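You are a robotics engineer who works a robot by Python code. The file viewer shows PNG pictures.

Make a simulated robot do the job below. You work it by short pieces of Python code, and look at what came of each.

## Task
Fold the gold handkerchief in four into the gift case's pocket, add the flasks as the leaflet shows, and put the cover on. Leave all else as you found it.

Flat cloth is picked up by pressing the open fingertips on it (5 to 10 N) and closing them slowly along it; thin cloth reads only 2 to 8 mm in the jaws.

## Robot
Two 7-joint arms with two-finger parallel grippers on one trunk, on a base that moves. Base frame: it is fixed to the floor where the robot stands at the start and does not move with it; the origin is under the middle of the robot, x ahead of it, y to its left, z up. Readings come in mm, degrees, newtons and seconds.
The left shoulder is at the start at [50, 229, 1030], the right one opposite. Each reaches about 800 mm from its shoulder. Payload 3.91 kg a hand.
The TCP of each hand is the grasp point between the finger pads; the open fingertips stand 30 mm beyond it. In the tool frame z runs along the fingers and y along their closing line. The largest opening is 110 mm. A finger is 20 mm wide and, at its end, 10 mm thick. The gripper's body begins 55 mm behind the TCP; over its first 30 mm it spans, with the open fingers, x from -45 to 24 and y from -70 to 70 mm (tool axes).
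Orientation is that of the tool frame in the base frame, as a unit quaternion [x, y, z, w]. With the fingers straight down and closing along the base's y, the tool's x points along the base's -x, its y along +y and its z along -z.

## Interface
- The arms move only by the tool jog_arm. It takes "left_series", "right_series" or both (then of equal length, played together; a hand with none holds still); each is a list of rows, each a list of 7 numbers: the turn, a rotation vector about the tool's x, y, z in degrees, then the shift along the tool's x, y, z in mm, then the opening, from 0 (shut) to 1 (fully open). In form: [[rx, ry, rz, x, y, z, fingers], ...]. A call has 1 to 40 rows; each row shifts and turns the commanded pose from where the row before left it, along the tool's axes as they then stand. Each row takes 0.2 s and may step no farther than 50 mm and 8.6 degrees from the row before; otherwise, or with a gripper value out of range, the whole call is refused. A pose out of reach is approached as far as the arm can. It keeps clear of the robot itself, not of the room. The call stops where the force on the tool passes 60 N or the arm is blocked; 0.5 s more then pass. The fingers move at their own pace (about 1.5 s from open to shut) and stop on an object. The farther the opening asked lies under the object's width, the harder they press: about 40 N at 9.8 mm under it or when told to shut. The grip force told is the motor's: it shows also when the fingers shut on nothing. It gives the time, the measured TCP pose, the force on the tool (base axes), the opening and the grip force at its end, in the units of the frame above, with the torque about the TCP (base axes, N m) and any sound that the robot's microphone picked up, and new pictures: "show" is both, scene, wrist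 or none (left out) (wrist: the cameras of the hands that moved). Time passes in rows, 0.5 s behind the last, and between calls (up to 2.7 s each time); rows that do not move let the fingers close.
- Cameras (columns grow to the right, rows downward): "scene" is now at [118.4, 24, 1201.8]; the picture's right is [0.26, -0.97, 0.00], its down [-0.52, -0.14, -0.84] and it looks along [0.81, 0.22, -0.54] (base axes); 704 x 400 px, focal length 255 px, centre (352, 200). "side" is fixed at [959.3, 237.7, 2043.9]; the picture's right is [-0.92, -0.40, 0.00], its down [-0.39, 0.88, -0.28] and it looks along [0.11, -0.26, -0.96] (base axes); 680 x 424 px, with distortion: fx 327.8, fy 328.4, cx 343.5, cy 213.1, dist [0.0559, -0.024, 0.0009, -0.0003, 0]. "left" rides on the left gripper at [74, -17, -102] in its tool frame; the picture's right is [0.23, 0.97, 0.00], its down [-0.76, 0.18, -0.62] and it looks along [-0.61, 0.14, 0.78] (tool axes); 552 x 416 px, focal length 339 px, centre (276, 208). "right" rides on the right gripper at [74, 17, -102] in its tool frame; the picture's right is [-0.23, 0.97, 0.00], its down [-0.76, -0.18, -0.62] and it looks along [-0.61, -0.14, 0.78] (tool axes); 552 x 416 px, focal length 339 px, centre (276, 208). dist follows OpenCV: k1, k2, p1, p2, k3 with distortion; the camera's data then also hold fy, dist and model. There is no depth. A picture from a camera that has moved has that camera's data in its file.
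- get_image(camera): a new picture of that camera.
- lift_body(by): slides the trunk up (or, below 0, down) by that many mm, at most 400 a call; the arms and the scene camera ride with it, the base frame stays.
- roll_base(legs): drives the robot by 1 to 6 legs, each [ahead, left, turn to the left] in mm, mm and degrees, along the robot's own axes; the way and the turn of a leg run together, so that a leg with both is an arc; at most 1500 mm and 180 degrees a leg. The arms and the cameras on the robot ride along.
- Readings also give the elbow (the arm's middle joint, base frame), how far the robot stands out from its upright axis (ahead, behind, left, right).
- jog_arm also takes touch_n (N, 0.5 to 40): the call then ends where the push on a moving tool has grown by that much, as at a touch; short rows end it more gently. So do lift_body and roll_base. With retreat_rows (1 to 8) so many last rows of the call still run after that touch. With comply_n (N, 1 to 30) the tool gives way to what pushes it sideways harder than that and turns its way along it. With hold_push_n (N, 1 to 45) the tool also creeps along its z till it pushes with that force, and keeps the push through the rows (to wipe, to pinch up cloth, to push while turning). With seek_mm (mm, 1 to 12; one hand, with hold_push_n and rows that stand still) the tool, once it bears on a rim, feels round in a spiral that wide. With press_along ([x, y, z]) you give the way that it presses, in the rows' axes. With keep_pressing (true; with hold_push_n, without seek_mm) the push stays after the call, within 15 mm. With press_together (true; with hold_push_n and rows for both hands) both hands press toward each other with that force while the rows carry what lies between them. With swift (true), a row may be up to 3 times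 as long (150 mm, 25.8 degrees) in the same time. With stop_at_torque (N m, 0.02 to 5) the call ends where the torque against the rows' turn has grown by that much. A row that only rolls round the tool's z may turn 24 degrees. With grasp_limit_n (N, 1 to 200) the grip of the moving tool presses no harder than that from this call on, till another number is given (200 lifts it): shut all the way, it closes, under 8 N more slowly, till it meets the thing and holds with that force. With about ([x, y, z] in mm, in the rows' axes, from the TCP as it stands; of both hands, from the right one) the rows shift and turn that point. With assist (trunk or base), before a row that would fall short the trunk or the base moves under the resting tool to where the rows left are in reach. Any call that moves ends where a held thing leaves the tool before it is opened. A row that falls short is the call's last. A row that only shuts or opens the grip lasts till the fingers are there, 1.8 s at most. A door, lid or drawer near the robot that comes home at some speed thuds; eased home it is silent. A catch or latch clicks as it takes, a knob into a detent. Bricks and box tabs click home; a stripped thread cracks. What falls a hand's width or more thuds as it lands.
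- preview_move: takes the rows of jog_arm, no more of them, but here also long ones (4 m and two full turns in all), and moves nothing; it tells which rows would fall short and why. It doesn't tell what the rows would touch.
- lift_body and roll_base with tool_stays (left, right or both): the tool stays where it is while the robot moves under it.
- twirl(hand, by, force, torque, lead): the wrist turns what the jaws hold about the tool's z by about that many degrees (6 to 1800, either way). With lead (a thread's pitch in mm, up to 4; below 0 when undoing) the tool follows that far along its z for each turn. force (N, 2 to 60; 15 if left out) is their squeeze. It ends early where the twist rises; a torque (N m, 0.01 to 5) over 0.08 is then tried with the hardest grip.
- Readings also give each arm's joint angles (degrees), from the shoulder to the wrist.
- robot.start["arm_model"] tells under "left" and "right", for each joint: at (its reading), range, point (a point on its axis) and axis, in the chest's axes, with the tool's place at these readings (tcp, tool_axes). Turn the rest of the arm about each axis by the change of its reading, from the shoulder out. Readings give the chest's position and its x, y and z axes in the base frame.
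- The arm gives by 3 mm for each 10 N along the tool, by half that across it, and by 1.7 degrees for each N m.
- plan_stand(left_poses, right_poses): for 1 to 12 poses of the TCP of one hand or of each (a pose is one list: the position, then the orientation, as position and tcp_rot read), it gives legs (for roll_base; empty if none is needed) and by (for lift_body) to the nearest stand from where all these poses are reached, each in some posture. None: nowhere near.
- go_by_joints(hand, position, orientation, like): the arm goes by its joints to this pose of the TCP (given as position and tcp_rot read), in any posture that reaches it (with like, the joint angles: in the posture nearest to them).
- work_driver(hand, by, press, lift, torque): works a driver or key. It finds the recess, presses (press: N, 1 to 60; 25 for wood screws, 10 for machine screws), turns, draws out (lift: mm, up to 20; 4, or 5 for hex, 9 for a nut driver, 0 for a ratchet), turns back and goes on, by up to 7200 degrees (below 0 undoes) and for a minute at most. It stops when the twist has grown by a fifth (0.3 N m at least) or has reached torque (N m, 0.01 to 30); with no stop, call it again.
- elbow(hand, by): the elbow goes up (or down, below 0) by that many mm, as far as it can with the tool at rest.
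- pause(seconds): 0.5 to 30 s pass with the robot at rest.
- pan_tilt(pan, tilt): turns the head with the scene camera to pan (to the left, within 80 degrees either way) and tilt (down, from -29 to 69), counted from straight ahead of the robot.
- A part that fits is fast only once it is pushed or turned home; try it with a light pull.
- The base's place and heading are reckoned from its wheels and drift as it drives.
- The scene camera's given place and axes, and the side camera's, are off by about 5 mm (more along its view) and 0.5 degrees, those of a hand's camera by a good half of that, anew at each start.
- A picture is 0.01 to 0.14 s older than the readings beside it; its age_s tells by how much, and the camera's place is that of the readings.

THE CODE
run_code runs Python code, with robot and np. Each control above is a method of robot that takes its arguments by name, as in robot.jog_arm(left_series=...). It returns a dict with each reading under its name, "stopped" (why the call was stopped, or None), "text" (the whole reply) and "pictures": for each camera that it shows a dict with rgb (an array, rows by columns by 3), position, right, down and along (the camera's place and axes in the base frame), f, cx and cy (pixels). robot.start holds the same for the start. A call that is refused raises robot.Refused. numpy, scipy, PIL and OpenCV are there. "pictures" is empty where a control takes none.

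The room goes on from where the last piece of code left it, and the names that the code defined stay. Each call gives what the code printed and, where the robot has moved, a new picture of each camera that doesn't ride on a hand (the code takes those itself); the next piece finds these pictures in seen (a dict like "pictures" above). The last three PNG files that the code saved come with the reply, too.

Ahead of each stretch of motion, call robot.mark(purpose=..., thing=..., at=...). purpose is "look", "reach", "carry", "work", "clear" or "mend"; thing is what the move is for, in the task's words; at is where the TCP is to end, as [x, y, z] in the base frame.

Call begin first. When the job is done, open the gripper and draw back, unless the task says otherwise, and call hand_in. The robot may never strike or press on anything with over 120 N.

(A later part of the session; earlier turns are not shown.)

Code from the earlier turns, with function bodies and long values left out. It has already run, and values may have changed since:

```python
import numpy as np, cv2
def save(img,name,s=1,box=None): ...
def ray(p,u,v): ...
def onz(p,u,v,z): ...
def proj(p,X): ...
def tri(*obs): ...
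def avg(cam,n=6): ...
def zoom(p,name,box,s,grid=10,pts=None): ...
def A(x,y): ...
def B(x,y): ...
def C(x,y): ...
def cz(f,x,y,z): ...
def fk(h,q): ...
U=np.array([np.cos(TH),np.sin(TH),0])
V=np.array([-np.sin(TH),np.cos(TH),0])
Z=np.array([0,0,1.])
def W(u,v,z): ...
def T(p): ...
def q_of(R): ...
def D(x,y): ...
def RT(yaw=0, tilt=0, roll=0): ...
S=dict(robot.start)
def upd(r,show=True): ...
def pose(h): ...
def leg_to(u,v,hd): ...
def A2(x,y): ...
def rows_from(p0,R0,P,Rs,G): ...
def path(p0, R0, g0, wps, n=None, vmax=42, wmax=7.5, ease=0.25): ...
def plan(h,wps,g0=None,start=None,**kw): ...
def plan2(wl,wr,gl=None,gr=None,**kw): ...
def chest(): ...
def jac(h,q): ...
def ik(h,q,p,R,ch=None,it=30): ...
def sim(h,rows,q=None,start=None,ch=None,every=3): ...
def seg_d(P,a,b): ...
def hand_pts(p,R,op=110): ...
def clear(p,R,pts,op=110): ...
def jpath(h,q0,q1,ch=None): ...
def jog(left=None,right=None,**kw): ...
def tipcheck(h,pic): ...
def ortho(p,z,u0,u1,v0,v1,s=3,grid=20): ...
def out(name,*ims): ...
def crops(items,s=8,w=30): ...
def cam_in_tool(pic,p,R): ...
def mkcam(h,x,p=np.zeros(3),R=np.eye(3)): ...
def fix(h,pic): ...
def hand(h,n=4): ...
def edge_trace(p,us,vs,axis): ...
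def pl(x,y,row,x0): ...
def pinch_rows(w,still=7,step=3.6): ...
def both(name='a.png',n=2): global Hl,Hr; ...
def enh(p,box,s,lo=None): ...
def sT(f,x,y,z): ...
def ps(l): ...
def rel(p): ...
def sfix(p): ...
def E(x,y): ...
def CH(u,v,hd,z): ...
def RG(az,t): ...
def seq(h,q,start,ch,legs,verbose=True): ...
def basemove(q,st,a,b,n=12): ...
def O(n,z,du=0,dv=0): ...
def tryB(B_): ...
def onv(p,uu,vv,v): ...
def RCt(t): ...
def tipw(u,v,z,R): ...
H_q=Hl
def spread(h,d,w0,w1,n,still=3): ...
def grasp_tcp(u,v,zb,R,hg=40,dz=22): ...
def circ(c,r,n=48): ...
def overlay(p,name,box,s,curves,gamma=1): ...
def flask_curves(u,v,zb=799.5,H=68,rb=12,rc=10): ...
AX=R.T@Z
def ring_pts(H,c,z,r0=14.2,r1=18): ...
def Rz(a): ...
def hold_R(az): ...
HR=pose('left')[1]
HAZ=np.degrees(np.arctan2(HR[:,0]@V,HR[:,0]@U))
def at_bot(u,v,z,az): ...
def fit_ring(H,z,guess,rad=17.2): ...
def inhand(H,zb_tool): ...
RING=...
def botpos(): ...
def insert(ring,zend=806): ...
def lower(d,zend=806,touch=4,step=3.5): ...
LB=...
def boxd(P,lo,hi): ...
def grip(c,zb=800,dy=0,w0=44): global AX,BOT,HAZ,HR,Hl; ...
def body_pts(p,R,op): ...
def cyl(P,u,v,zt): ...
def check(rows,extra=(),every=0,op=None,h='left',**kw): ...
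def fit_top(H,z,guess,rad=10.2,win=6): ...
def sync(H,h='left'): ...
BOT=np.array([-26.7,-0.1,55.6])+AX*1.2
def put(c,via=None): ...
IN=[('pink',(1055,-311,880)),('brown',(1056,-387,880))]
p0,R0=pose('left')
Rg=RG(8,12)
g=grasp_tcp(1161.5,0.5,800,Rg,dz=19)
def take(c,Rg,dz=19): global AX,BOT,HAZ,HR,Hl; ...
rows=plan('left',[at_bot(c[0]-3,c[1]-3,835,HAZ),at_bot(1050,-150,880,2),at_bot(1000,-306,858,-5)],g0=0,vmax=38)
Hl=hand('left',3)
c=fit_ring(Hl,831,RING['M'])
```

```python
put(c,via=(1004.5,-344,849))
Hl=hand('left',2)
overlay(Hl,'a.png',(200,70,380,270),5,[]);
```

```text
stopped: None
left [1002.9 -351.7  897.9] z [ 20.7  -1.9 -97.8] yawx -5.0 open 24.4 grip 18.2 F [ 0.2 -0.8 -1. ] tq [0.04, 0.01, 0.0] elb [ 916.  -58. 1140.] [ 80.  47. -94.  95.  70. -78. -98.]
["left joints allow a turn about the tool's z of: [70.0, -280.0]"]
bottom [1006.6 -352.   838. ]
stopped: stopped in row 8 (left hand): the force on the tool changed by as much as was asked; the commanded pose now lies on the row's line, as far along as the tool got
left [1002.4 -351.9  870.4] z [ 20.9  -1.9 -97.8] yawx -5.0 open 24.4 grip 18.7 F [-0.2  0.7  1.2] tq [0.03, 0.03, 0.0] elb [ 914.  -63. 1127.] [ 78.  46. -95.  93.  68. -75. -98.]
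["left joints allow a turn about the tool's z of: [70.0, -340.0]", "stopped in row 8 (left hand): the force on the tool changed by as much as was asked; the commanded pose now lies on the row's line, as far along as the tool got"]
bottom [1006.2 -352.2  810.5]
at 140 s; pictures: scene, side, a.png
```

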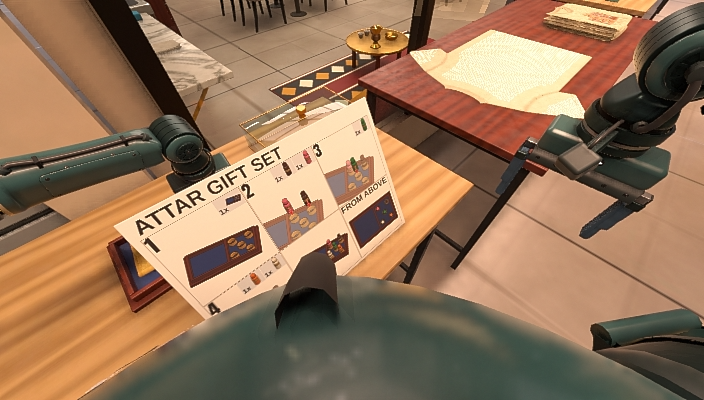

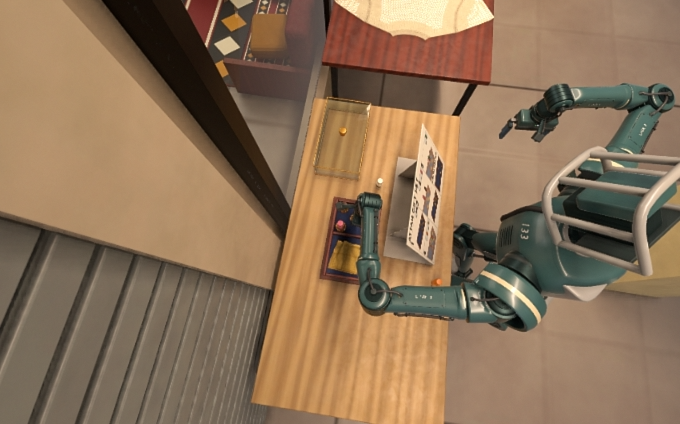

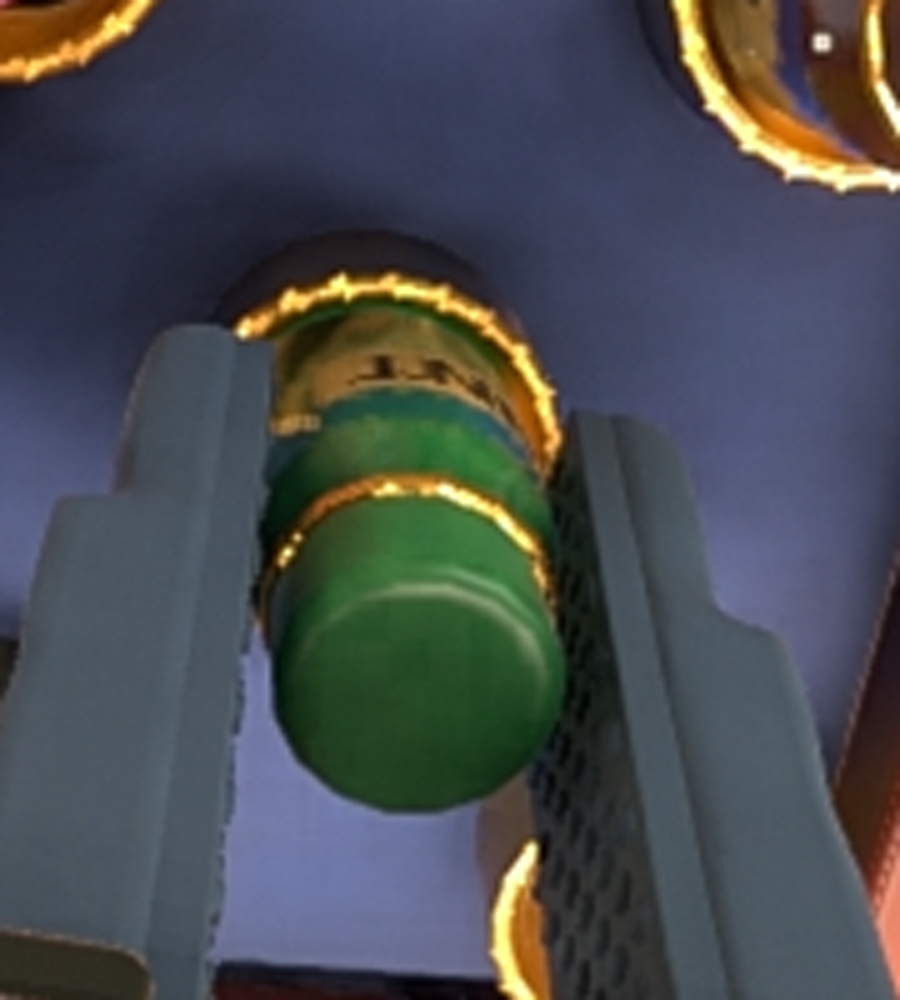

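```python
IN=[('pink',(1055,-311,880)),('brown',(1056,-387,880)),('green',(1006,-350,880))]
p0,R0=pose('left')
def WV(u,v,z,az,t=0): return (W(u,v,z),RG(az,t),0)
def tryC(Cst,azw=-20,first=None):
    x,y,h=S['robot x, y, heading']; a=(*T(np.array([x,y,0]))[:2],h-14.2,S['chest position'][2])
    q,st=seq('left',S['left_joint angles'],(p0,R0),chest(),[('up',[(p0+70*Z,R0,0)])])
    b=(a[0],a[1],a[2],Cst[3]); q,ch=basemove(q,st,a,b)
    cl=[]
    for t in np.linspace(0,1,12):
        ch=CH(*(np.array(b)*(1-t)+np.array(Cst)*t)); q,e,pts=ik('left',q,*st,ch); cl.append(min(clear(*st,pts,40).values()))
    print('slide',q.round(),T(pts[3]).round(),min(cl))
    q,st=seq('left',q,st,ch,[('white',[WV(934,-504,930,azw),WV(934,-504,858,azw)]),
      ('NL',[WV(934,-504,925,azw),WV(952,-400,925,-10),WV(958,-311,915,0),WV(958,-311,870,0)]),
      ('orange',[WV(958,-311,945,0),WV(930,-150,960,30),WV(830,-110,960,70),WV(681,-161,930,90),WV(681,-161,858,90)]),
      ('NR',[WV(681,-155,930,90),WV(830,-110,960,70),WV(935,-170,975,30),WV(958,-388,960,-10),WV(958,-388,870,-10)]),
      ('knob',[WV(958,-388,945,-10),WV(1090,-640,990,-10,12),WV(1106,-665,920,-10,12)]),
      ('cover',[WV(1106,-665,1005,-10,12),WV(1006,-270,1005,-10,12),WV(1006,-270,930,-10,12)])])
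for Cst in[(455,-640,-20,1275),(445,-600,-30,1275),(440,-600,-35,1275)]:
    print(Cst);tryC(Cst)
```

```text
(455, -640, -20, 1275)
up         2 [ 84  48 -92  97  74 -83 -99] elb [ 914.  -53. 1155.] err 0.0 {'upper': 113, 'fore': 64, 'wrist': 71, 'hand': 86} j7 -99
base [ 75.  45. -96.  92.  66. -72. -98.] 0.0 [ 912.  -65. 1213.]
slide [  74.   80.  -99.  100.   74.  -56. -139.] [ 747. -181. 1252.] 64
white      8 [  67   57 -103   99   70  -61 -131] elb [ 825. -267. 1198.] err 0.0 {'upper': 64, 'fore': 17, 'wrist': 39, 'hand': 29} j7 -135
NL         11 [  67   78 -104   92   83  -54 -144] elb [ 752. -185. 1239.] err 0.0 {'upper': 72, 'fore': 23, 'wrist': 41, 'hand': 33} j7 -144
orange     24 [  75  124 -136  112   71  -33  -75] elb [ 523. -138. 1303.] err 0.0 {'upper': 136, 'fore': 30, 'wrist': 53, 'hand': 13} j7 -145
NR         28 [  64   71  -99   96   77  -59 -141] elb [ 778. -208. 1221.] err 0.0 {'upper': 99, 'fore': 25, 'wrist': 53, 'hand': 14} j7 -141
knob       16 [  73   23  -91   55   73  -66 -134] elb [ 879. -439. 1189.] err 0.0 {'upper': 61, 'fore': 31, 'wrist': 64, 'hand': 55} j7 -140
cover      22 [  69   86  -97   91   83  -50 -162] elb [ 721. -165. 1258.] err 0.0 {'upper': 67, 'fore': 57, 'wrist': 81, 'hand': 81} j7 -162
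(445, -600, -30, 1275)
up         2 [ 84  48 -92  97  74 -83 -99] elb [ 914.  -53. 1155.] err 0.0 {'upper': 113, 'fore': 64, 'wrist': 71, 'hand': 86} j7 -99
base [ 75.  45. -96.  92.  66. -72. -98.] 0.0 [ 912.  -65. 1213.]
slide [  72.   91. -100.  106.   71.  -54. -132.] [ 770. -165. 1267.] 71
white      8 [  66   64 -103  104   69  -59 -123] elb [ 857. -261. 1208.] err 0.0 {'upper': 74, 'fore': 29, 'wrist': 39, 'hand': 29} j7 -128
NL         11 [  65   88 -107   98   82  -49 -137] elb [ 779. -172. 1257.] err 0.0 {'upper': 81, 'fore': 35, 'wrist': 41, 'hand': 33} j7 -138
orange     24 [  80  138 -142  116   64  -35  -73] elb [ 517. -129. 1298.] err 0.0 {'upper': 146, 'fore': 40, 'wrist': 53, 'hand': 13} j7 -141
NR         28 [  62   80 -100  101   76  -55 -133] elb [ 808. -197. 1238.] err 0.0 {'upper': 108, 'fore': 38, 'wrist': 53, 'hand': 14} j7 -137
knob       16 [  72   33  -90   61   72  -66 -128] elb [ 902. -422. 1192.] err 0.0 {'upper': 70, 'fore': 43, 'wrist': 64, 'hand': 55} j7 -134
cover      22 [  68   97 -101   98   82  -46 -155] elb [ 742. -149. 1278.] err 0.0 {'upper': 75, 'fore': 65, 'wrist': 81, 'hand': 81} j7 -157
(440, -600, -35, 1275)
up         2 [ 84  48 -92  97  74 -83 -99] elb [ 914.  -53. 1155.] err 0.0 {'upper': 113, 'fore': 64, 'wrist': 71, 'hand': 86} j7 -99
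base [ 75.  45. -96.  92.  66. -72. -98.] 0.0 [ 912.  -65. 1213.]
slide [  70.   98. -101.  108.   72.  -51. -133.] [ 771. -174. 1279.] 74
white      8 [  64   71 -104  106   69  -57 -122] elb [ 863. -267. 1219.] err 0.0 {'upper': 87, 'fore': 32, 'wrist': 39, 'hand': 29} j7 -129
NL         11 [  65   94 -109   99   84  -46 -138] elb [ 786. -183. 1270.] err 0.0 {'upper': 93, 'fore': 37, 'wrist': 41, 'hand': 33} j7 -140
orange     24 [  80  145 -143  114   68  -34  -78] elb [ 520. -146. 1301.] err 0.0 {'upper': 154, 'fore': 44, 'wrist': 53, 'hand': 13} j7 -144
NR         28 [  67   86 -108  103   77  -51 -133] elb [ 816. -208. 1254.] err 0.0 {'upper': 122, 'fore': 43, 'wrist': 53, 'hand': 14} j7 -139
knob       16 [  74   42  -95   67   75  -64 -125] elb [ 914. -419. 1206.] err 0.0 {'upper': 85, 'fore': 48, 'wrist': 64, 'hand': 55} j7 -135
cover      22 [  76  104 -110   99   83  -45 -157] elb [ 740. -158. 1283.] err 0.0 {'upper': 90, 'fore': 66, 'wrist': 81, 'hand': 81} j7 -159
at 140 s; pictures: none, as the robot has not moved
```

```python
robot.mark(purpose='clear',thing='green flask',at=(p0+95*Z).round().tolist())
r=jog([[0]*6+[0.3],[0]*6+[0.38]]+plan('left',[(p0+14*Z,R0,44)],g0=42,n=2))
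r=upd(robot.lift_body(by=97)); print(T(pose('left')[0]),S['chest position'],T(np.array(S['left_elbow'])))
L=leg_to(448,-595,14.2-27);print(L)
# clearance of the arm riding along
c0,C0=chest(); q=S['left_joint angles']; x,y,h=S['robot x, y, heading']; a=np.array([*T(c0)[:2],h-14.2,c0[2]])
for t in np.linspace(0,1,5):
    c,Cm=CH(*(a*(1-t)+np.array([448,-595,-27,c0[2]])*t)); p,R,pts=fk('left',q); print(T(Cm@p+c),clear(Cm@p+c,Cm@R,pts@Cm.T+c,44))
```

```text
stopped: None
left [1003.4 -351.4  884.4] z [ 20.7  -1.9 -97.8] yawx -5.0 open 44.0 grip 0.0 F [ 0.   0.5 -0.4] tq [0.0, 0.03, -0.03] elb [ 914.  -56. 1131.] [ 79.  46. -94.  94.  69. -76. -98.]
["left joints allow a turn about the tool's z of: [70.0, -280.0]"]
stopped: the arm was blocked (the scanner: something stands in the trunk's way); the commanded pose is now the measured one
[1003.6 -351.5  941.6] [488.4, -147.6, 1235.2] [ 911.5  -55.5 1188.2]
[177.7, -278.6, 7.8]
[1003.2 -351.7  941. ] {'upper': 140, 'fore': 86, 'wrist': 80, 'hand': 86}
[1008.6 -415.4  941. ] {'upper': 93, 'fore': 86, 'wrist': 85, 'hand': 94}
[1013.3 -479.1  941. ] {'upper': 66, 'fore': 85, 'wrist': 90, 'hand': 101}
[1017.4 -542.6  941. ] {'upper': 63, 'fore': 84, 'wrist': 94, 'hand': 105}
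[1020.8 -606.2  941. ] {'upper': 62, 'fore': 81, 'wrist': 97, 'hand': 106}
at 145 s; pictures: scene, side
```

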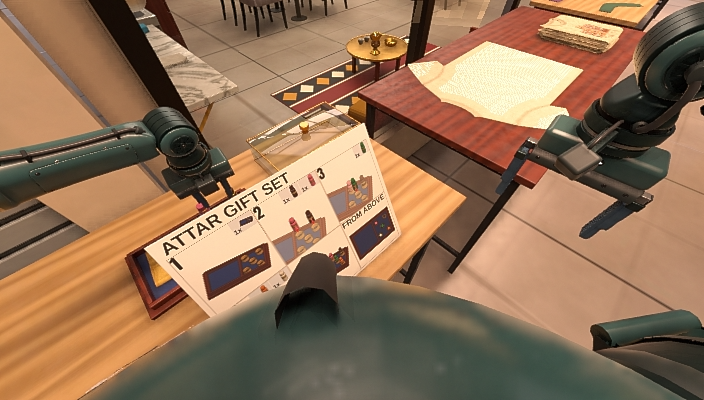

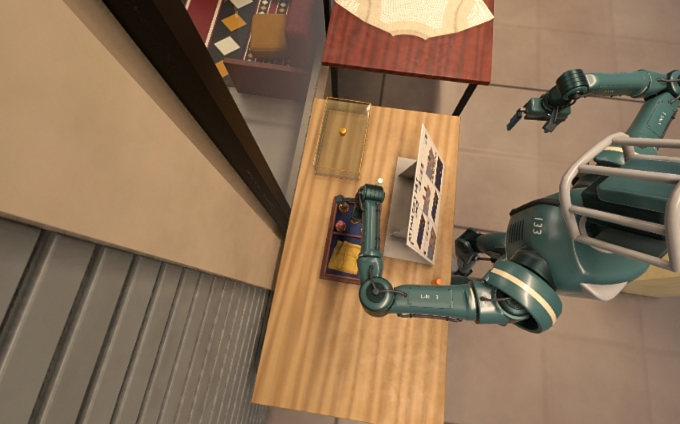

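```python
def swivel(q,st,ch,dz):
    q=np.array(q,float); z0=ik('left',q,*st,ch)[2][3][2]
    for i in range(400):
        J=jac('left',q)[3]; n=np.linalg.svd(J)[2][-1]
        a=fk('left',q+n)[2][3][2]-fk('left',q)[2][3][2]
        if abs(a)<0.05: break
        q,e,pts=ik('left',q+n*np.sign(a*dz)*0.7,*st,ch)
        if (pts[3][2]-z0-dz)*np.sign(dz)>0: break
    return q
def hand_pts(p,R,op=110):
    X=body_pts(p,R,op); return X[:,:1]*U+X[:,1:2]*V+X[:,2:]*Z
def tryC(Cst,dz):
    ch=CH(*Cst); c,Cm=ch; q=S['left_joint angles']; p,R,pts=fk('left',q); st=(Cm@p+c,Cm@R)
    q=swivel(q,st,ch,dz) if dz else q; print(np.round(q),T(st[0]))
    q,st=seq('left',q,st,ch,[('white',[WV(934,-504,925,-5,-10),WV(934,-504,858,-5,-10)]),
      ('NL',[WV(937,-504,925,-5,-10),WV(952,-400,925,-5,-10),WV(958,-311,915,0,-10),WV(958,-311,870,0,-10)]),
      ('orange',[WV(958,-311,945,0,-10),WV(930,-150,960,30,-10),WV(830,-105,960,70,-10),WV(681,-158,930,80,-10),WV(681,-158,858,80,-10)]),
      ('NR',[WV(681,-155,930,80,-10),WV(830,-105,960,70,-10),WV(935,-170,975,30,-10),WV(958,-388,960,-5,-10),WV(958,-388,870,-5,-10)]),
      ('knob',[WV(958,-388,945,-5,-10),WV(1090,-640,990,-10,15),WV(1106,-665,920,-10,15)]),
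      ('cover',[WV(1106,-665,1005,-10,15),WV(1006,-270,1005,-10,15),WV(1006,-270,930,-10,15)])])
for Cst,dz in[((436,-590,-27,1235),0),((436,-590,-27,1235),70)]:
    print(Cst,dz);tryC(Cst,dz)
```

```text
(436, -590, -27, 1235) 0
[ 79.  46. -94.  94.  69. -76. -98.] [1008.8 -601.2  940.8]
white      7 [  69   58  -97   96   85  -71 -120] elb [ 849. -260. 1168.] err 0.0 {'upper': 35, 'fore': 28, 'wrist': 57, 'hand': 64} j7 -119
NL         11 [  69   81  -99   91   92  -68 -144] elb [ 776. -165. 1208.] err 0.0 {'upper': 41, 'fore': 30, 'wrist': 67, 'hand': 72} j7 -144
orange     24 [  83  142 -130  116   86  -49 -103] elb [ 467. -121. 1250.] err 0.0 {'upper': 105, 'fore': 35, 'wrist': 65, 'hand': 33} j7 -144
NR         28 [  77   72 -107   94   91  -68 -137] elb [ 812. -199. 1204.] err 0.0 {'upper': 75, 'fore': 39, 'wrist': 69, 'hand': 33} j7 -139
knob       16 [  81   28 -100   59   78  -64 -127] elb [ 891. -420. 1187.] err 0.0 {'upper': 59, 'fore': 44, 'wrist': 83, 'hand': 82} j7 -136
cover      22 [  86   96 -109  101   79  -54 -153] elb [ 715. -127. 1229.] err 0.0 {'upper': 64, 'fore': 44, 'wrist': 72, 'hand': 89} j7 -155
(436, -590, -27, 1235) 70
[  99.   42. -122.   94.   82.  -61.  -94.] [1008.8 -601.2  940.8]
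white      7 [  90   53 -126   96   96  -59 -120] elb [ 869. -285. 1223.] err 0.0 {'upper': 89, 'fore': 53, 'wrist': 57, 'hand': 64} j7 -120
NL         11 [  97   79 -132   91   97  -63 -145] elb [ 787. -173. 1230.] err 0.0 {'upper': 96, 'fore': 42, 'wrist': 67, 'hand': 72} j7 -144
orange     24 [  87  145 -130  116   83  -54 -103] elb [ 453. -127. 1234.] err 0.0 {'upper': 116, 'fore': 46, 'wrist': 65, 'hand': 33} j7 -144
NR         28 [  80   72 -110   94   92  -67 -137] elb [ 814. -201. 1208.] err 0.0 {'upper': 78, 'fore': 42, 'wrist': 69, 'hand': 33} j7 -139
knob       16 [  82   28 -103   59   80  -63 -126] elb [ 892. -422. 1193.] err 0.0 {'upper': 64, 'fore': 47, 'wrist': 83, 'hand': 82} j7 -136
cover      22 [  90   96 -113  101   78  -54 -153] elb [ 714. -126. 1227.] err 0.0 {'upper': 69, 'fore': 43, 'wrist': 72, 'hand': 89} j7 -156
at 145 s; pictures: none, as the robot has not moved
```

```python
robot.mark(purpose='reach',thing='white flask',at=W(934,-504,858).round().tolist())
r=upd(robot.elbow(hand='left',by=70)); print(T(pose('left')[0]),T(np.array(S['left_elbow'])),S['left_joint angles'])
L=leg_to(435,-585,14.2-23);print(L)
r=upd(robot.roll_base(legs=[L]))
x,y,h=S['robot x, y, heading'];print(T(np.array([x,y,0])),h-14.2,T(pose('left')[0]),T(np.array(S['left_elbow'])),S['chest position'],S['left_ft_force'])
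Hl=hand('left',4);sync(Hl);H_v=Hl
zoom(Hl,'a.png',(0,0,552,330),2.6,grid=50)
```

```text
stopped: None
[1003.7 -351.2  941.8] [ 919.2  -80.9 1263.5] [98.6, 41.6, -122.3, 94.3, 81.6, -61.5, -94.3]
[151.8, -282.4, 11.8]
stopped: None
[ 433.2 -593.4    0. ] -22.7 [1008.1 -561.8  941.5] [ 871.2 -318.2 1258.1] [567.8, -468.3, 1235.2] [0.5, 0.2, 0.2]
at 150 s; pictures: scene, side, a.png
```

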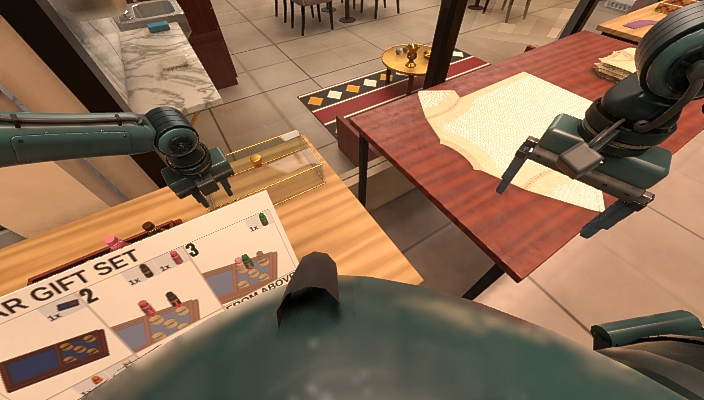

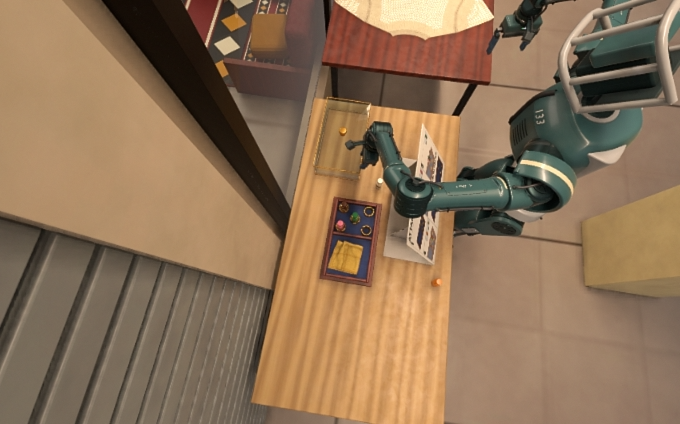

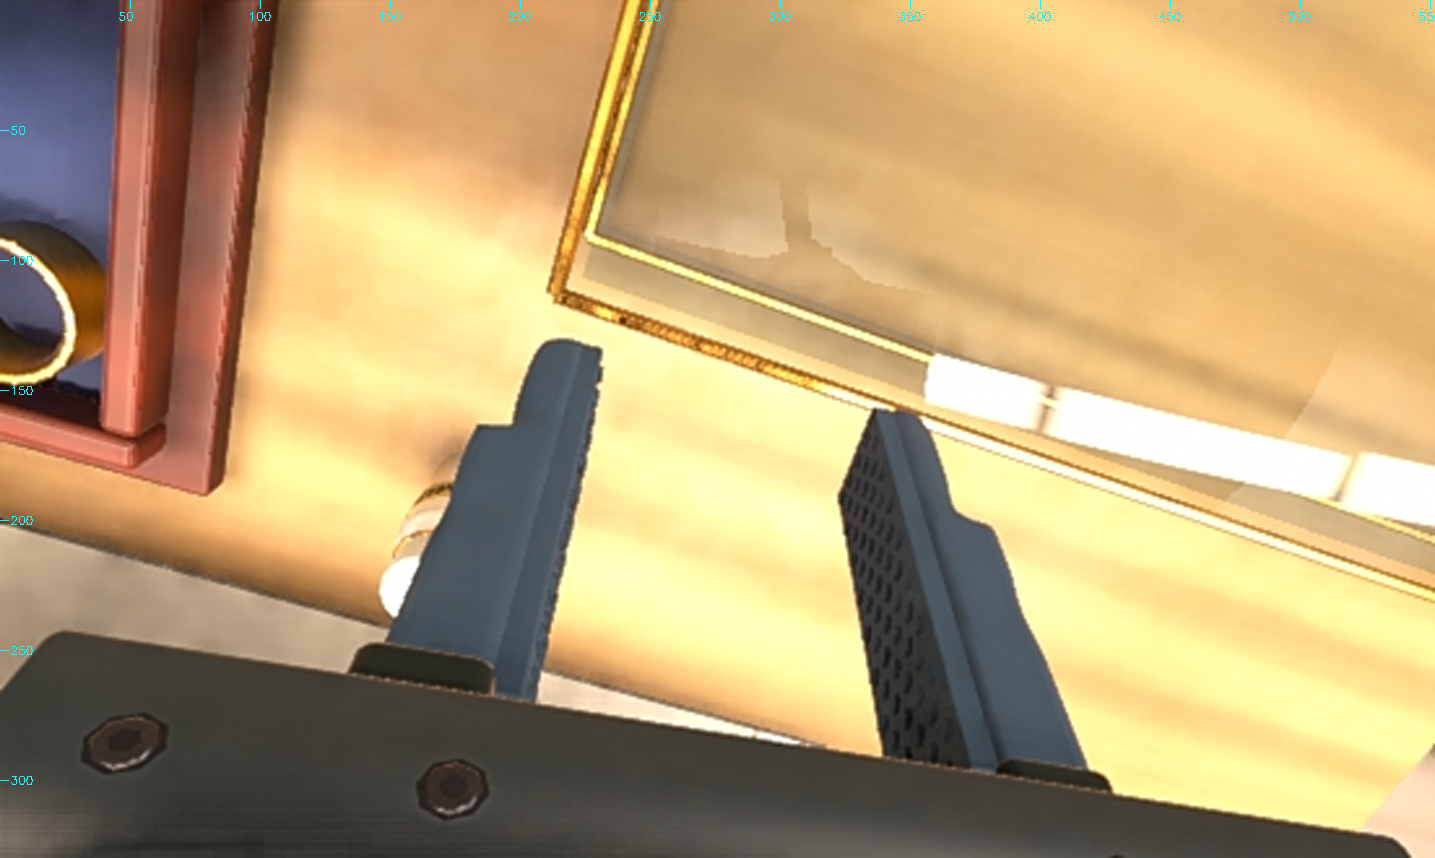

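```python
print('base nearR',T(onz(Hl,208/2.6,495/2.6,810)),'wall nearR',T(onz(Hl,137/2.6,468/2.6,828)),'H_q wall nearR',T(onz(H_q,1322/2.6,603/2.6,828)),'ring NR',fit_ring(Hl,831,RING['NR']))
print('white',T(onz(Hl,160,227,868)),'cover nearL top',T(onz(Hl,549/2.6,300/2.6,882)),'bot',T(onz(Hl,586/2.6,240/2.6,802)),'leaf base',T(onz(Hl,0,523/2.6,803)))
Rw=RG(-3,-10); g=grasp_tcp(935,-503,800,Rw,dz=19)
rows=plan('left',[(g+62*Z+8*U,Rw,52)],vmax=25)
check(rows,IN);print(robot.preview_move(left_series=rows)['text'])
```

```text
base nearR [ 912.5 -438.   810. ] wall nearR [ 925.4 -426.6  828. ] H_q wall nearR [ 925.2 -421.4  828. ] ring NR [ 959.1 -393.5]
white [ 936.9 -509.1  868. ] cover nearL top [1017.5 -522.3  882. ] bot [1017.5 -522.6  802. ] leaf base [ 879.1 -377.7  803. ]
4 {'upper': 110, 'fore': 81, 'wrist': 77, 'hand': 84, 'cover': 10, 'pink': 156, 'brown': 115, 'green': 113} q [  96.   51. -121.   95.  101.  -68. -121.] elb [ 852. -270. 1245.] err 0.0
every row is in reach
at 150 s; pictures: scene, side
```

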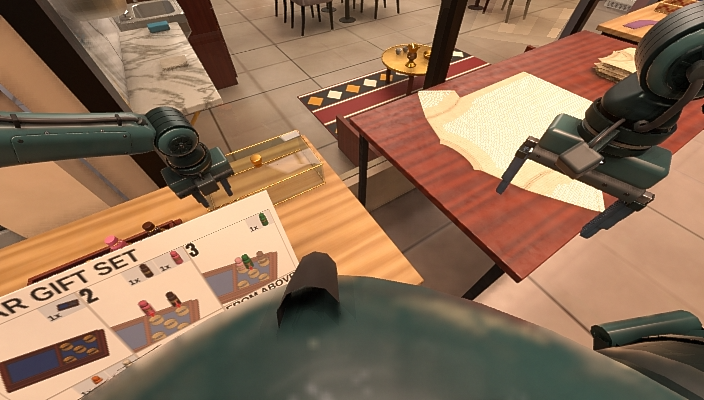

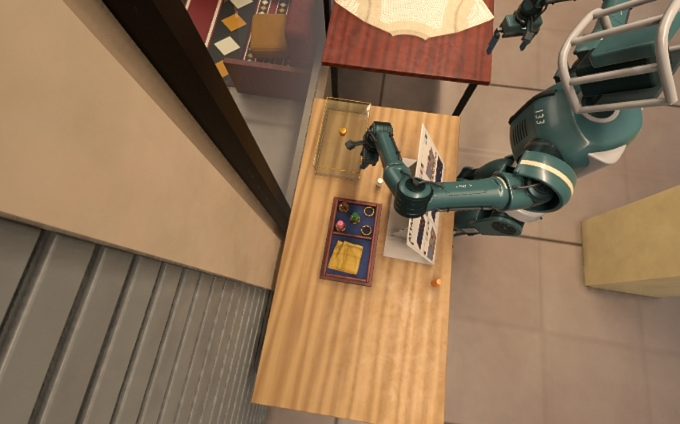

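```python
D2=np.array([1,-5.3])
for k in RING: RING[k]=RING[k]+D2
IN=[(n,(u+1,v-5.3,z)) for n,(u,v,z) in IN]
COV=([1016,-832,800],[1202,-519,884])
g=grasp_tcp(936,-509,800,Rw,dz=19)
rows=plan('left',[(g+62*Z+6*U,Rw,52)],vmax=25); check(rows,IN)
r=jog(rows)
Hl=hand('left',3);sync(Hl)
c=fit_top(Hl,868,(936,-509));print(c)
overlay(Hl,'a.png',(100,0,460,260),4,flask_curves(*c,zb=800,rb=12.5,rc=10.2));
```

```text
4 {'upper': 109, 'fore': 81, 'wrist': 76, 'hand': 83, 'cover': 26, 'pink': 158, 'brown': 116, 'green': 114} q [  95.   50. -121.   95.  101.  -68. -121.] elb [ 854. -274. 1245.] err 0.0
stopped: None
left [ 945.  -509.8  919.1] z [-17.4   0.8 -98.5] yawx -2.7 open 52.3 grip 0.2 F [0.1 0.1 0.6] tq [-0.01, -0.01, 0.0] elb [ 855. -279. 1244.] [  95.   50. -121.   95.  101.  -68. -120.]
["left joints allow a turn about the tool's z of: [50.0, -300.0]", 'stops so far: 1']
[ 936.7 -511.5]
at 151 s; pictures: scene, side, a.png
```

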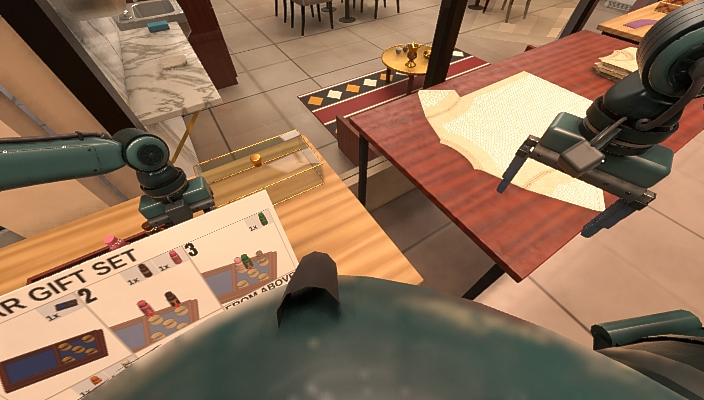

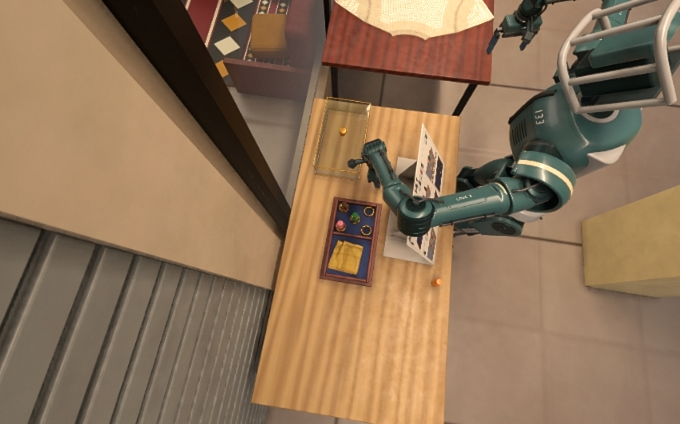

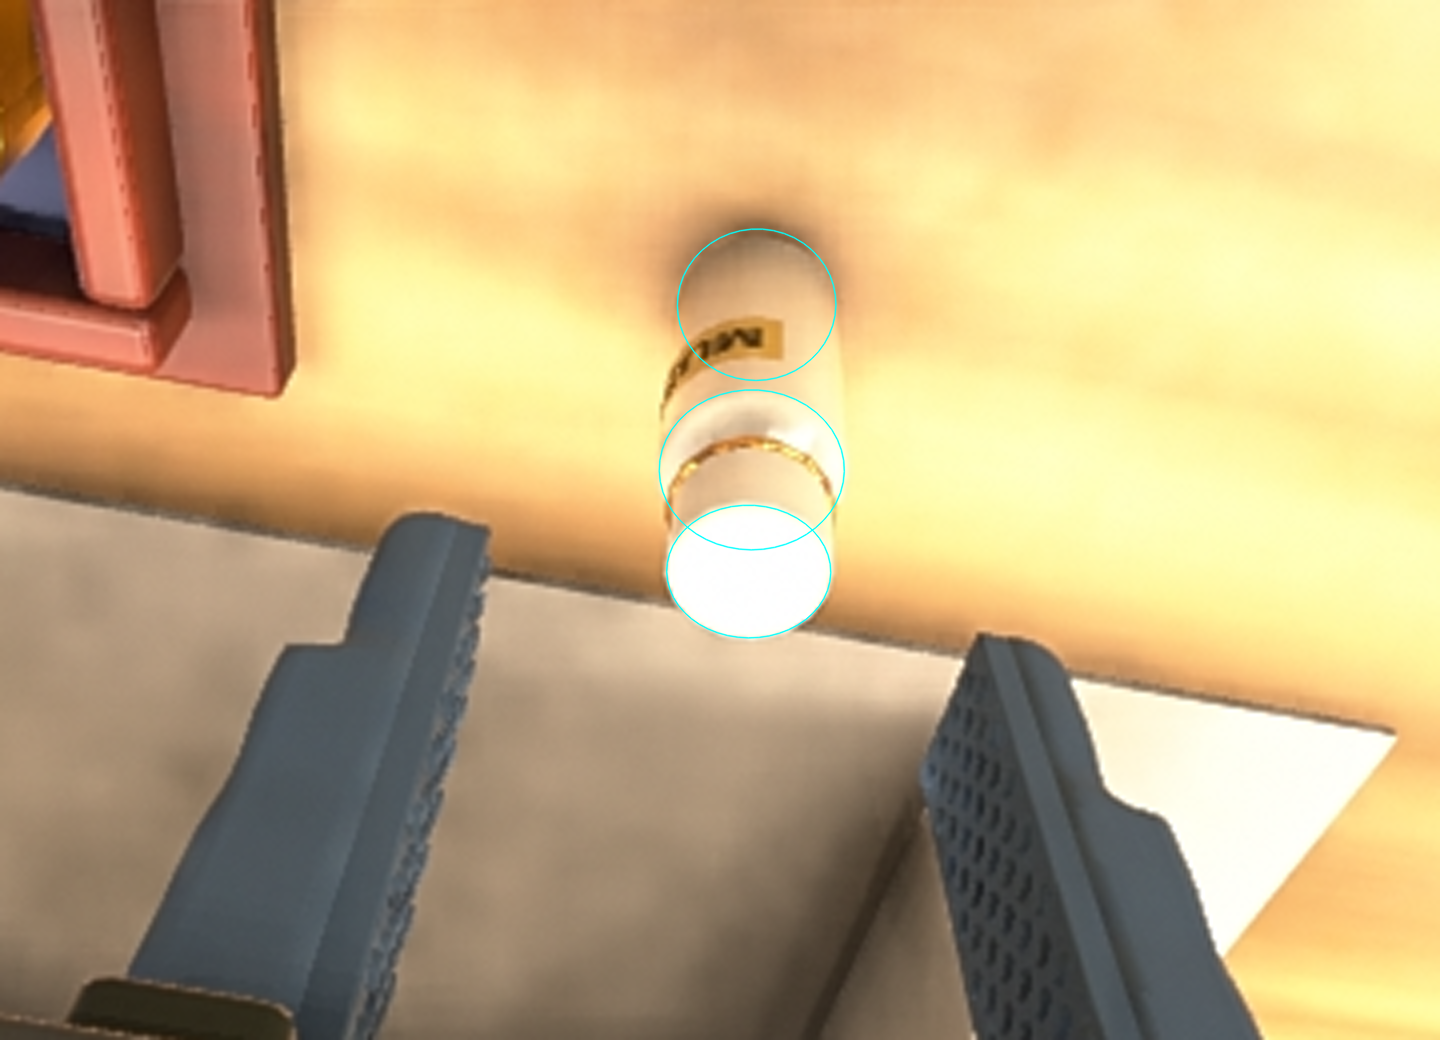

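```python
g=grasp_tcp(*c,800,Rw,dz=19); o=check(plan('left',[(g,Rw,46)],vmax=20),IN)
assert min(min(clear(a[0],a[1],a[3],40).values()) for a in o)>35
c=take(c,Rw)
robot.mark(purpose='carry',thing='white flask',at=at_bot(*RING['NL'],812,0)[0].round().tolist())
rows=plan('left',[at_bot(c[0]+2,c[1]+2,838,HAZ),at_bot(947,-440,866,-2),at_bot(955,-352,856,0)],g0=0,vmax=26)
o=check(rows,IN);print(robot.preview_move(left_series=rows)['text'])
assert min(min(clear(a[0],a[1],a[3],40).values()) for a in o)>35
r=jog(rows)
Hl=hand('left',3);sync(Hl);print('bottom',botpos())
c=fit_ring(Hl,831,RING['NL']);c2=fit_ring(Hl,831,RING['NR']);print(c,c2,c2+[0,76.5])
overlay(Hl,'c.png',(130,0,450,260),4.2,[circ(W(*c,831),17.2),circ(W(*c2,831),17.2)]);
```

```text
4 {'upper': 81, 'fore': 51, 'wrist': 78, 'hand': 68, 'cover': 41, 'pink': 137, 'brown': 84, 'green': 83} q [  88.   47. -123.   91.   98.  -61. -121.] elb [ 861. -291. 1214.] err 0.0
stopped: None
left [ 936.7 -515.8  858.5] z [-17.8   1.  -98.4] yawx -2.8 open 46.1 grip 0.1 F [-0.  -0.1  0. ] tq [0.01, -0.01, 0.01] elb [ 861. -294. 1212.] [  87.   46. -121.   91.   98.  -61. -120.]
["left joints allow a turn about the tool's z of: [50.0, -290.0]", 'stops so far: 1']
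[ 936.6 -512.4] G in tool [ 1.3 -1.7 19.6]
stopped: None
left [ 938.5 -515.2  858.3] z [-17.6   1.  -98.4] yawx -2.8 open 24.4 grip 20.0 F [ 0.4 -0.  -0.9] tq [0.02, 0.01, -0.04] elb [ 861. -291. 1211.] [  87.   47. -121.   91.   98.  -62. -120.]
["left joints allow a turn about the tool's z of: [50.0, -290.0]", 'stops so far: 1']
[ 936.1 -511.7] bottom in tool [ 7.2 -0.3 60.3] [-0.175 -0.001 -0.985]
11 {'upper': 83, 'fore': 55, 'wrist': 76, 'hand': 72, 'cover': 52, 'pink': 81, 'brown': 82, 'green': 32} q [  98.   72. -123.   95.   98.  -71. -138.] elb [ 786. -177. 1236.] err 0.0
every row is in reach
stopped: None
left [ 957.3 -353.7  914.1] z [-17.4   0.4 -98.5] yawx -0.3 open 24.4 grip 19.3 F [-0.3  0.3 -0.3] tq [0.01, 0.01, -0.03] elb [ 788. -179. 1236.] [  97.   72. -123.   95.   98.  -71. -138.]
["left joints allow a turn about the tool's z of: [30.0, -310.0]", 'stops so far: 1']
bottom [ 956.  -351.1  856.1]
[ 958.3 -316.7] [ 958.7 -393.2] [ 958.7 -316.7]
at 157 s; pictures: scene, side, a.png, b.png, c.png
```

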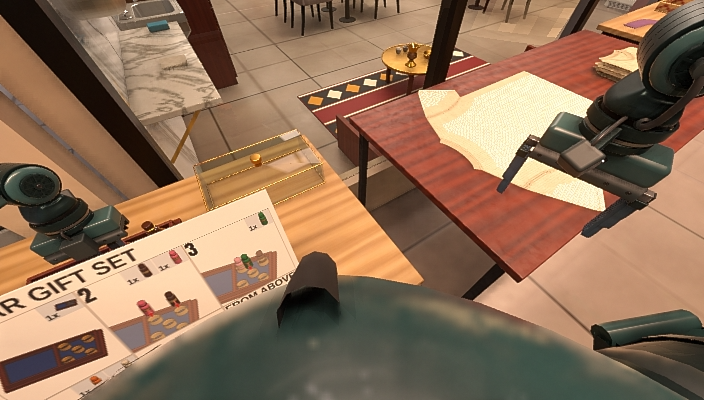

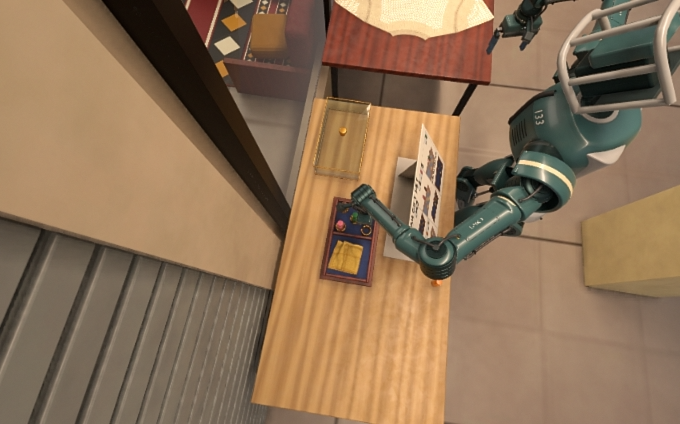

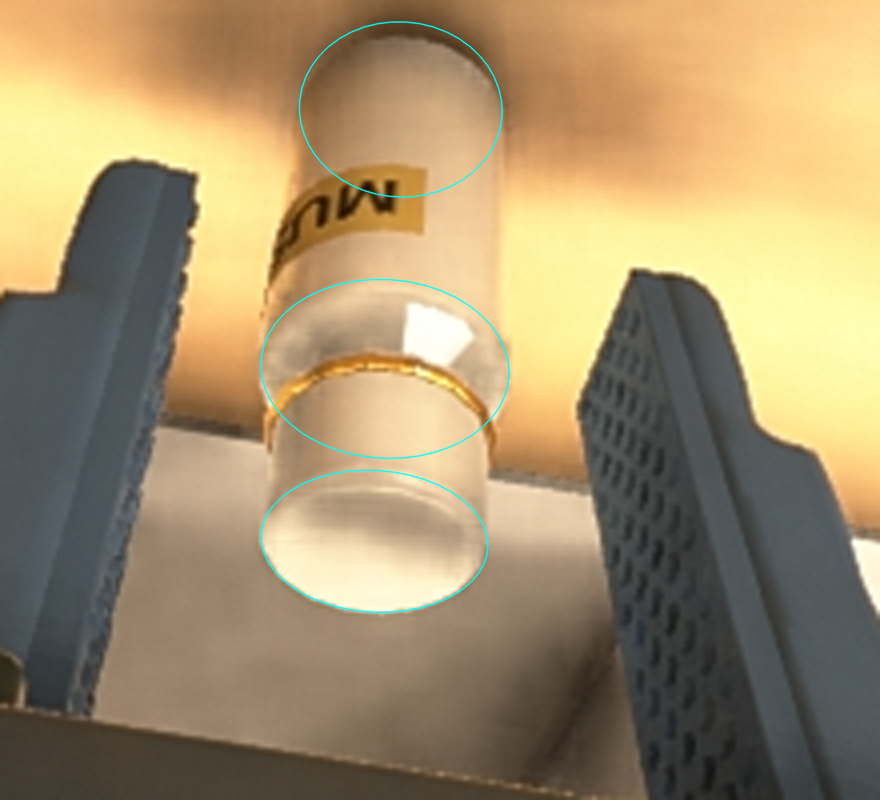

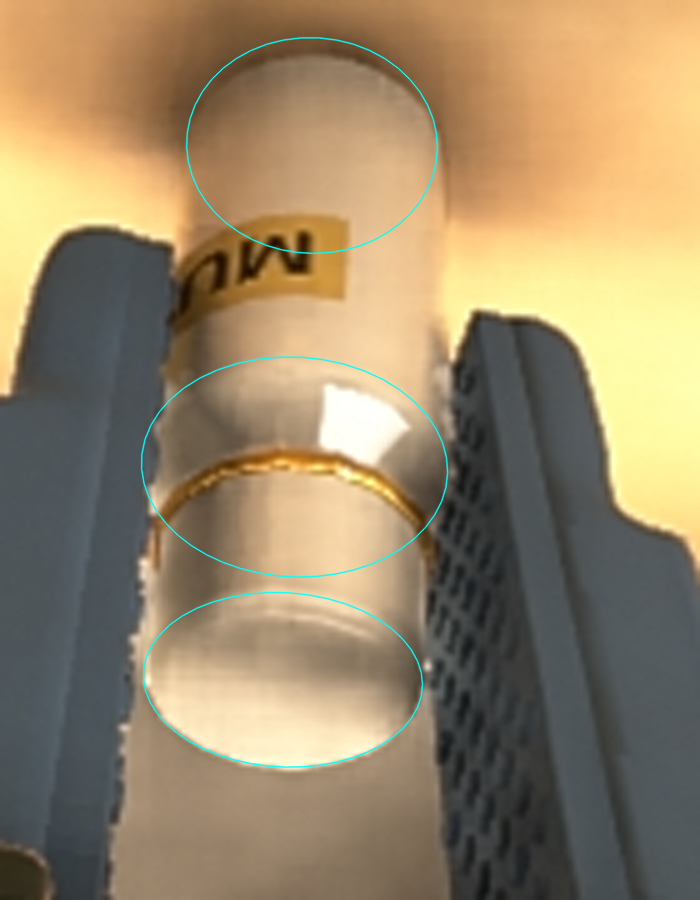

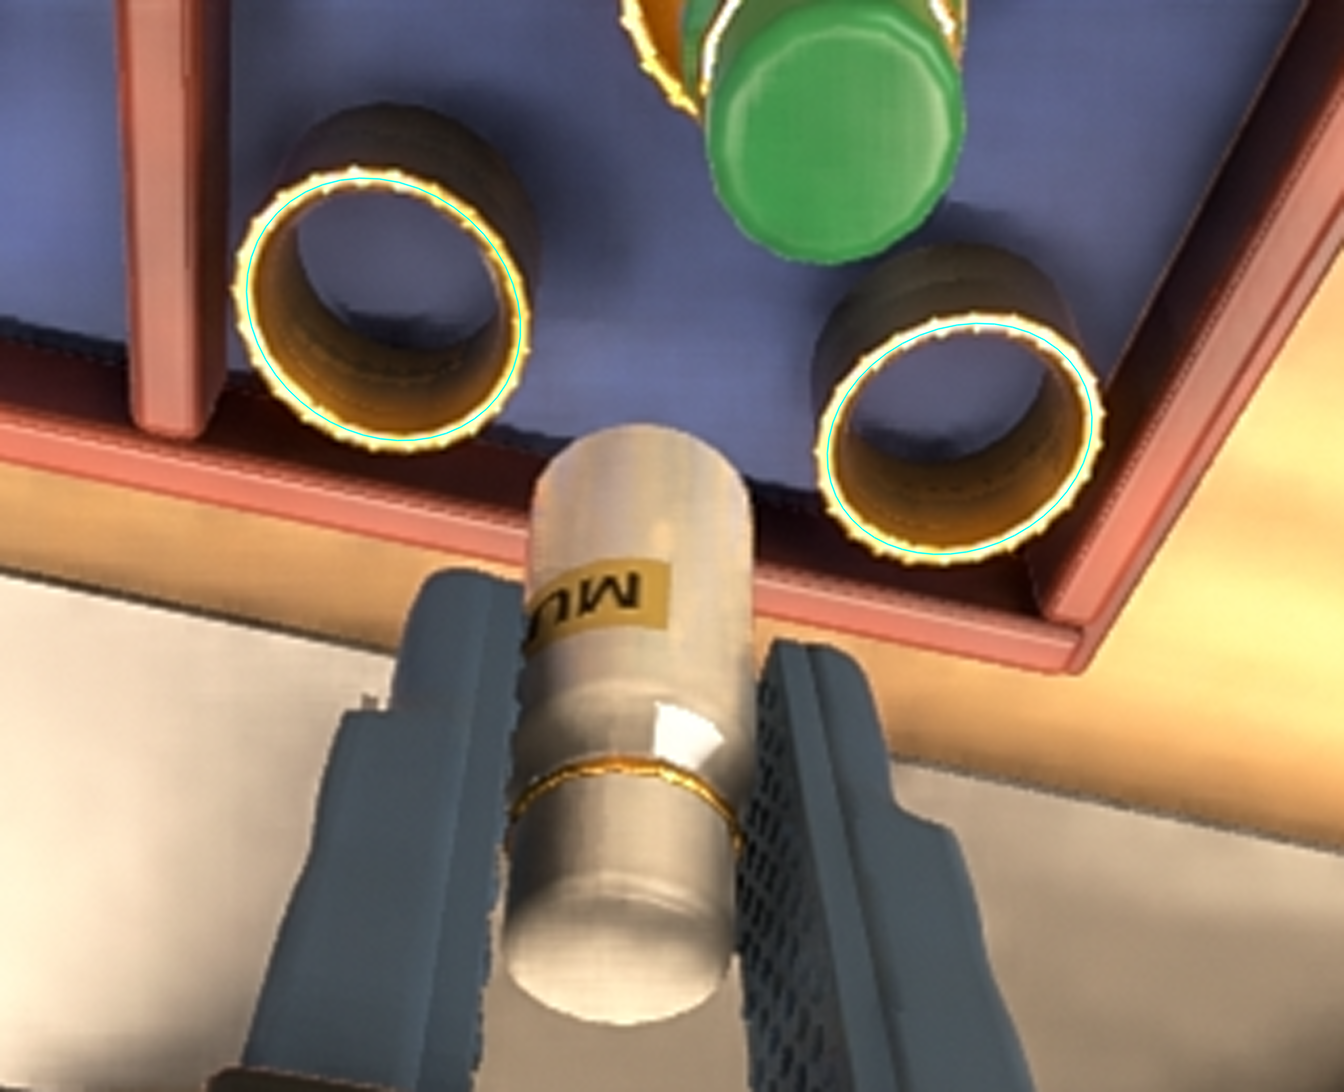

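```python
put(c+[0.8,0],via=(958.5,-322,848))
Hl=hand('left',2)
overlay(Hl,'a.png',(190,40,390,290),4,[]);
```

```text
stopped: None
left [ 959.6 -320.7  896.8] z [-17.7  -0.  -98.4] yawx 0.1 open 24.4 grip 19.2 F [-0.  -0.4 -0.7] tq [0.02, 0.01, 0.03] elb [ 779. -168. 1231.] [  94.   74. -123.   91.   97.  -69. -143.]
["left joints allow a turn about the tool's z of: [20.0, -310.0]", 'stops so far: 1']
bottom [ 956.  -320.5  836.2]
stopped: stopped in row 8 (left hand): the force on the tool changed by as much as was asked; the commanded pose now lies on the row's line, as far along as the tool got
left [ 960.3 -320.3  870.8] z [-17.6   0.2 -98.4] yawx 0.1 open 24.4 grip 19.4 F [-0.8 -0.1  1.7] tq [-0.05, 0.02, 0.0] elb [ 786. -179. 1224.] [  90.   72. -123.   89.   98.  -65. -144.]
["left joints allow a turn about the tool's z of: [20.0, -310.0]", 'stops so far: 1', "stopped in row 8 (left hand): the force on the tool changed by as much as was asked; the commanded pose now lies on the row's line, as far along as the tool got"]
bottom [ 956.7 -320.   810.2]
at 160 s; pictures: scene, side, a.png
```

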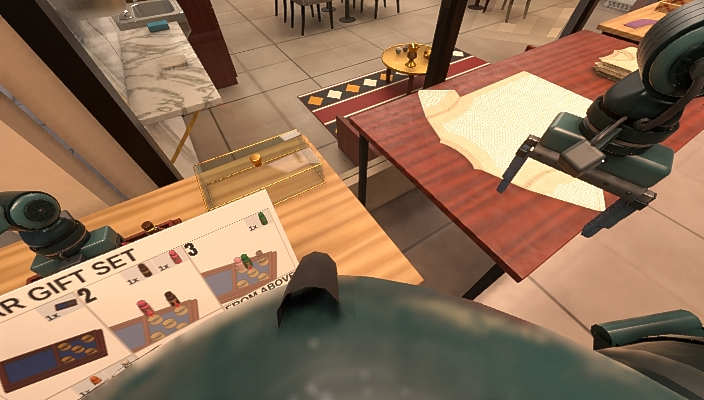

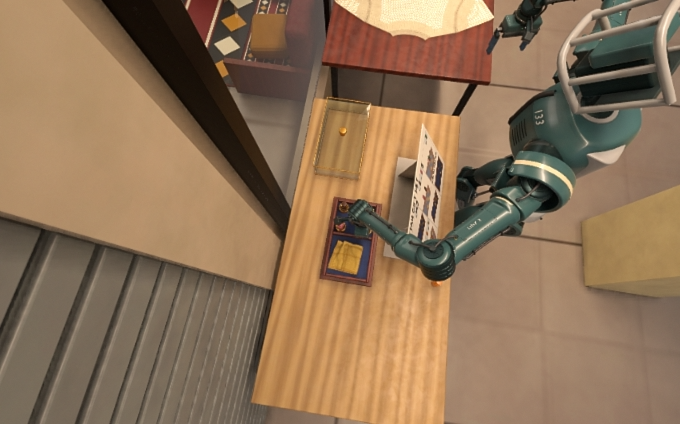

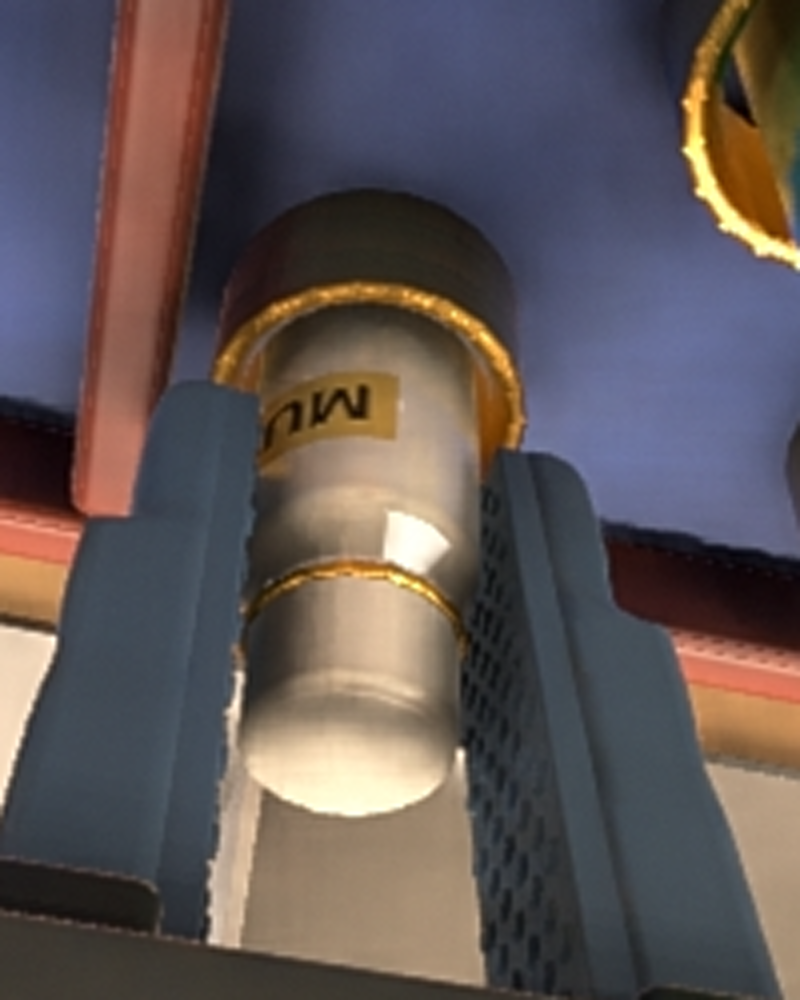

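```python
LB=LB+W(1,-4,0)
IN.append(('white',(958.5,-317,880)))
p0,R0=pose('left')
Ro_=RG(80,-10); g=grasp_tcp(682,-166,800,Ro_,dz=19)
rel_rows=[[0]*6+[0.3],[0]*6+[0.37]]
wps=[(p0+62*Z,R0,42),(W(948,-190,965),RG(22,-10),46),(W(840,-112,965),RG(58,-10),50),(g+66*Z+10*V,Ro_,54)]
rows=plan('left',wps,g0=41,vmax=38)
o=check(rows,IN[:3],every=4);print(robot.preview_move(left_series=rows+[[0,0,0,*(Ro_.T@(-66*Z-10*V)).tolist(),0.5]])['text'])
```

```text
4 [ 960.2 -319.   936.5] [  98.   77. -120.   94.   97.  -76. -142.] elbow [ 765. -159. 1236.] err 0.0
8 [ 946.5 -185.   965. ] [ 104.   94. -118.   86.   96.  -84. -142.] elbow [ 690. -115. 1224.] err 0.0
12 [ 868.1 -116.8  965. ] [ 104.  113. -112.   92.   92.  -87. -127.] elbow [ 592.  -93. 1200.] err 0.0
16 [ 756.9 -123.7  948.7] [ 101.  135. -110.  111.   88.  -84. -110.] elbow [ 472. -110. 1188.] err 0.0
20 [ 682.6 -152.8  924.7] [  90.  147. -115.  123.   86.  -71. -103.] elbow [ 410. -135. 1225.] err 0.0
20 {'upper': 110, 'fore': 44, 'wrist': 78, 'hand': 52, 'cover': 136, 'pink': 69, 'brown': 71, 'green': 24} q [  90.  147. -115.  123.   86.  -71. -103.] elb [ 410. -135. 1225.] err 0.0
every row is in reach
at 160 s; pictures: scene, side
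```

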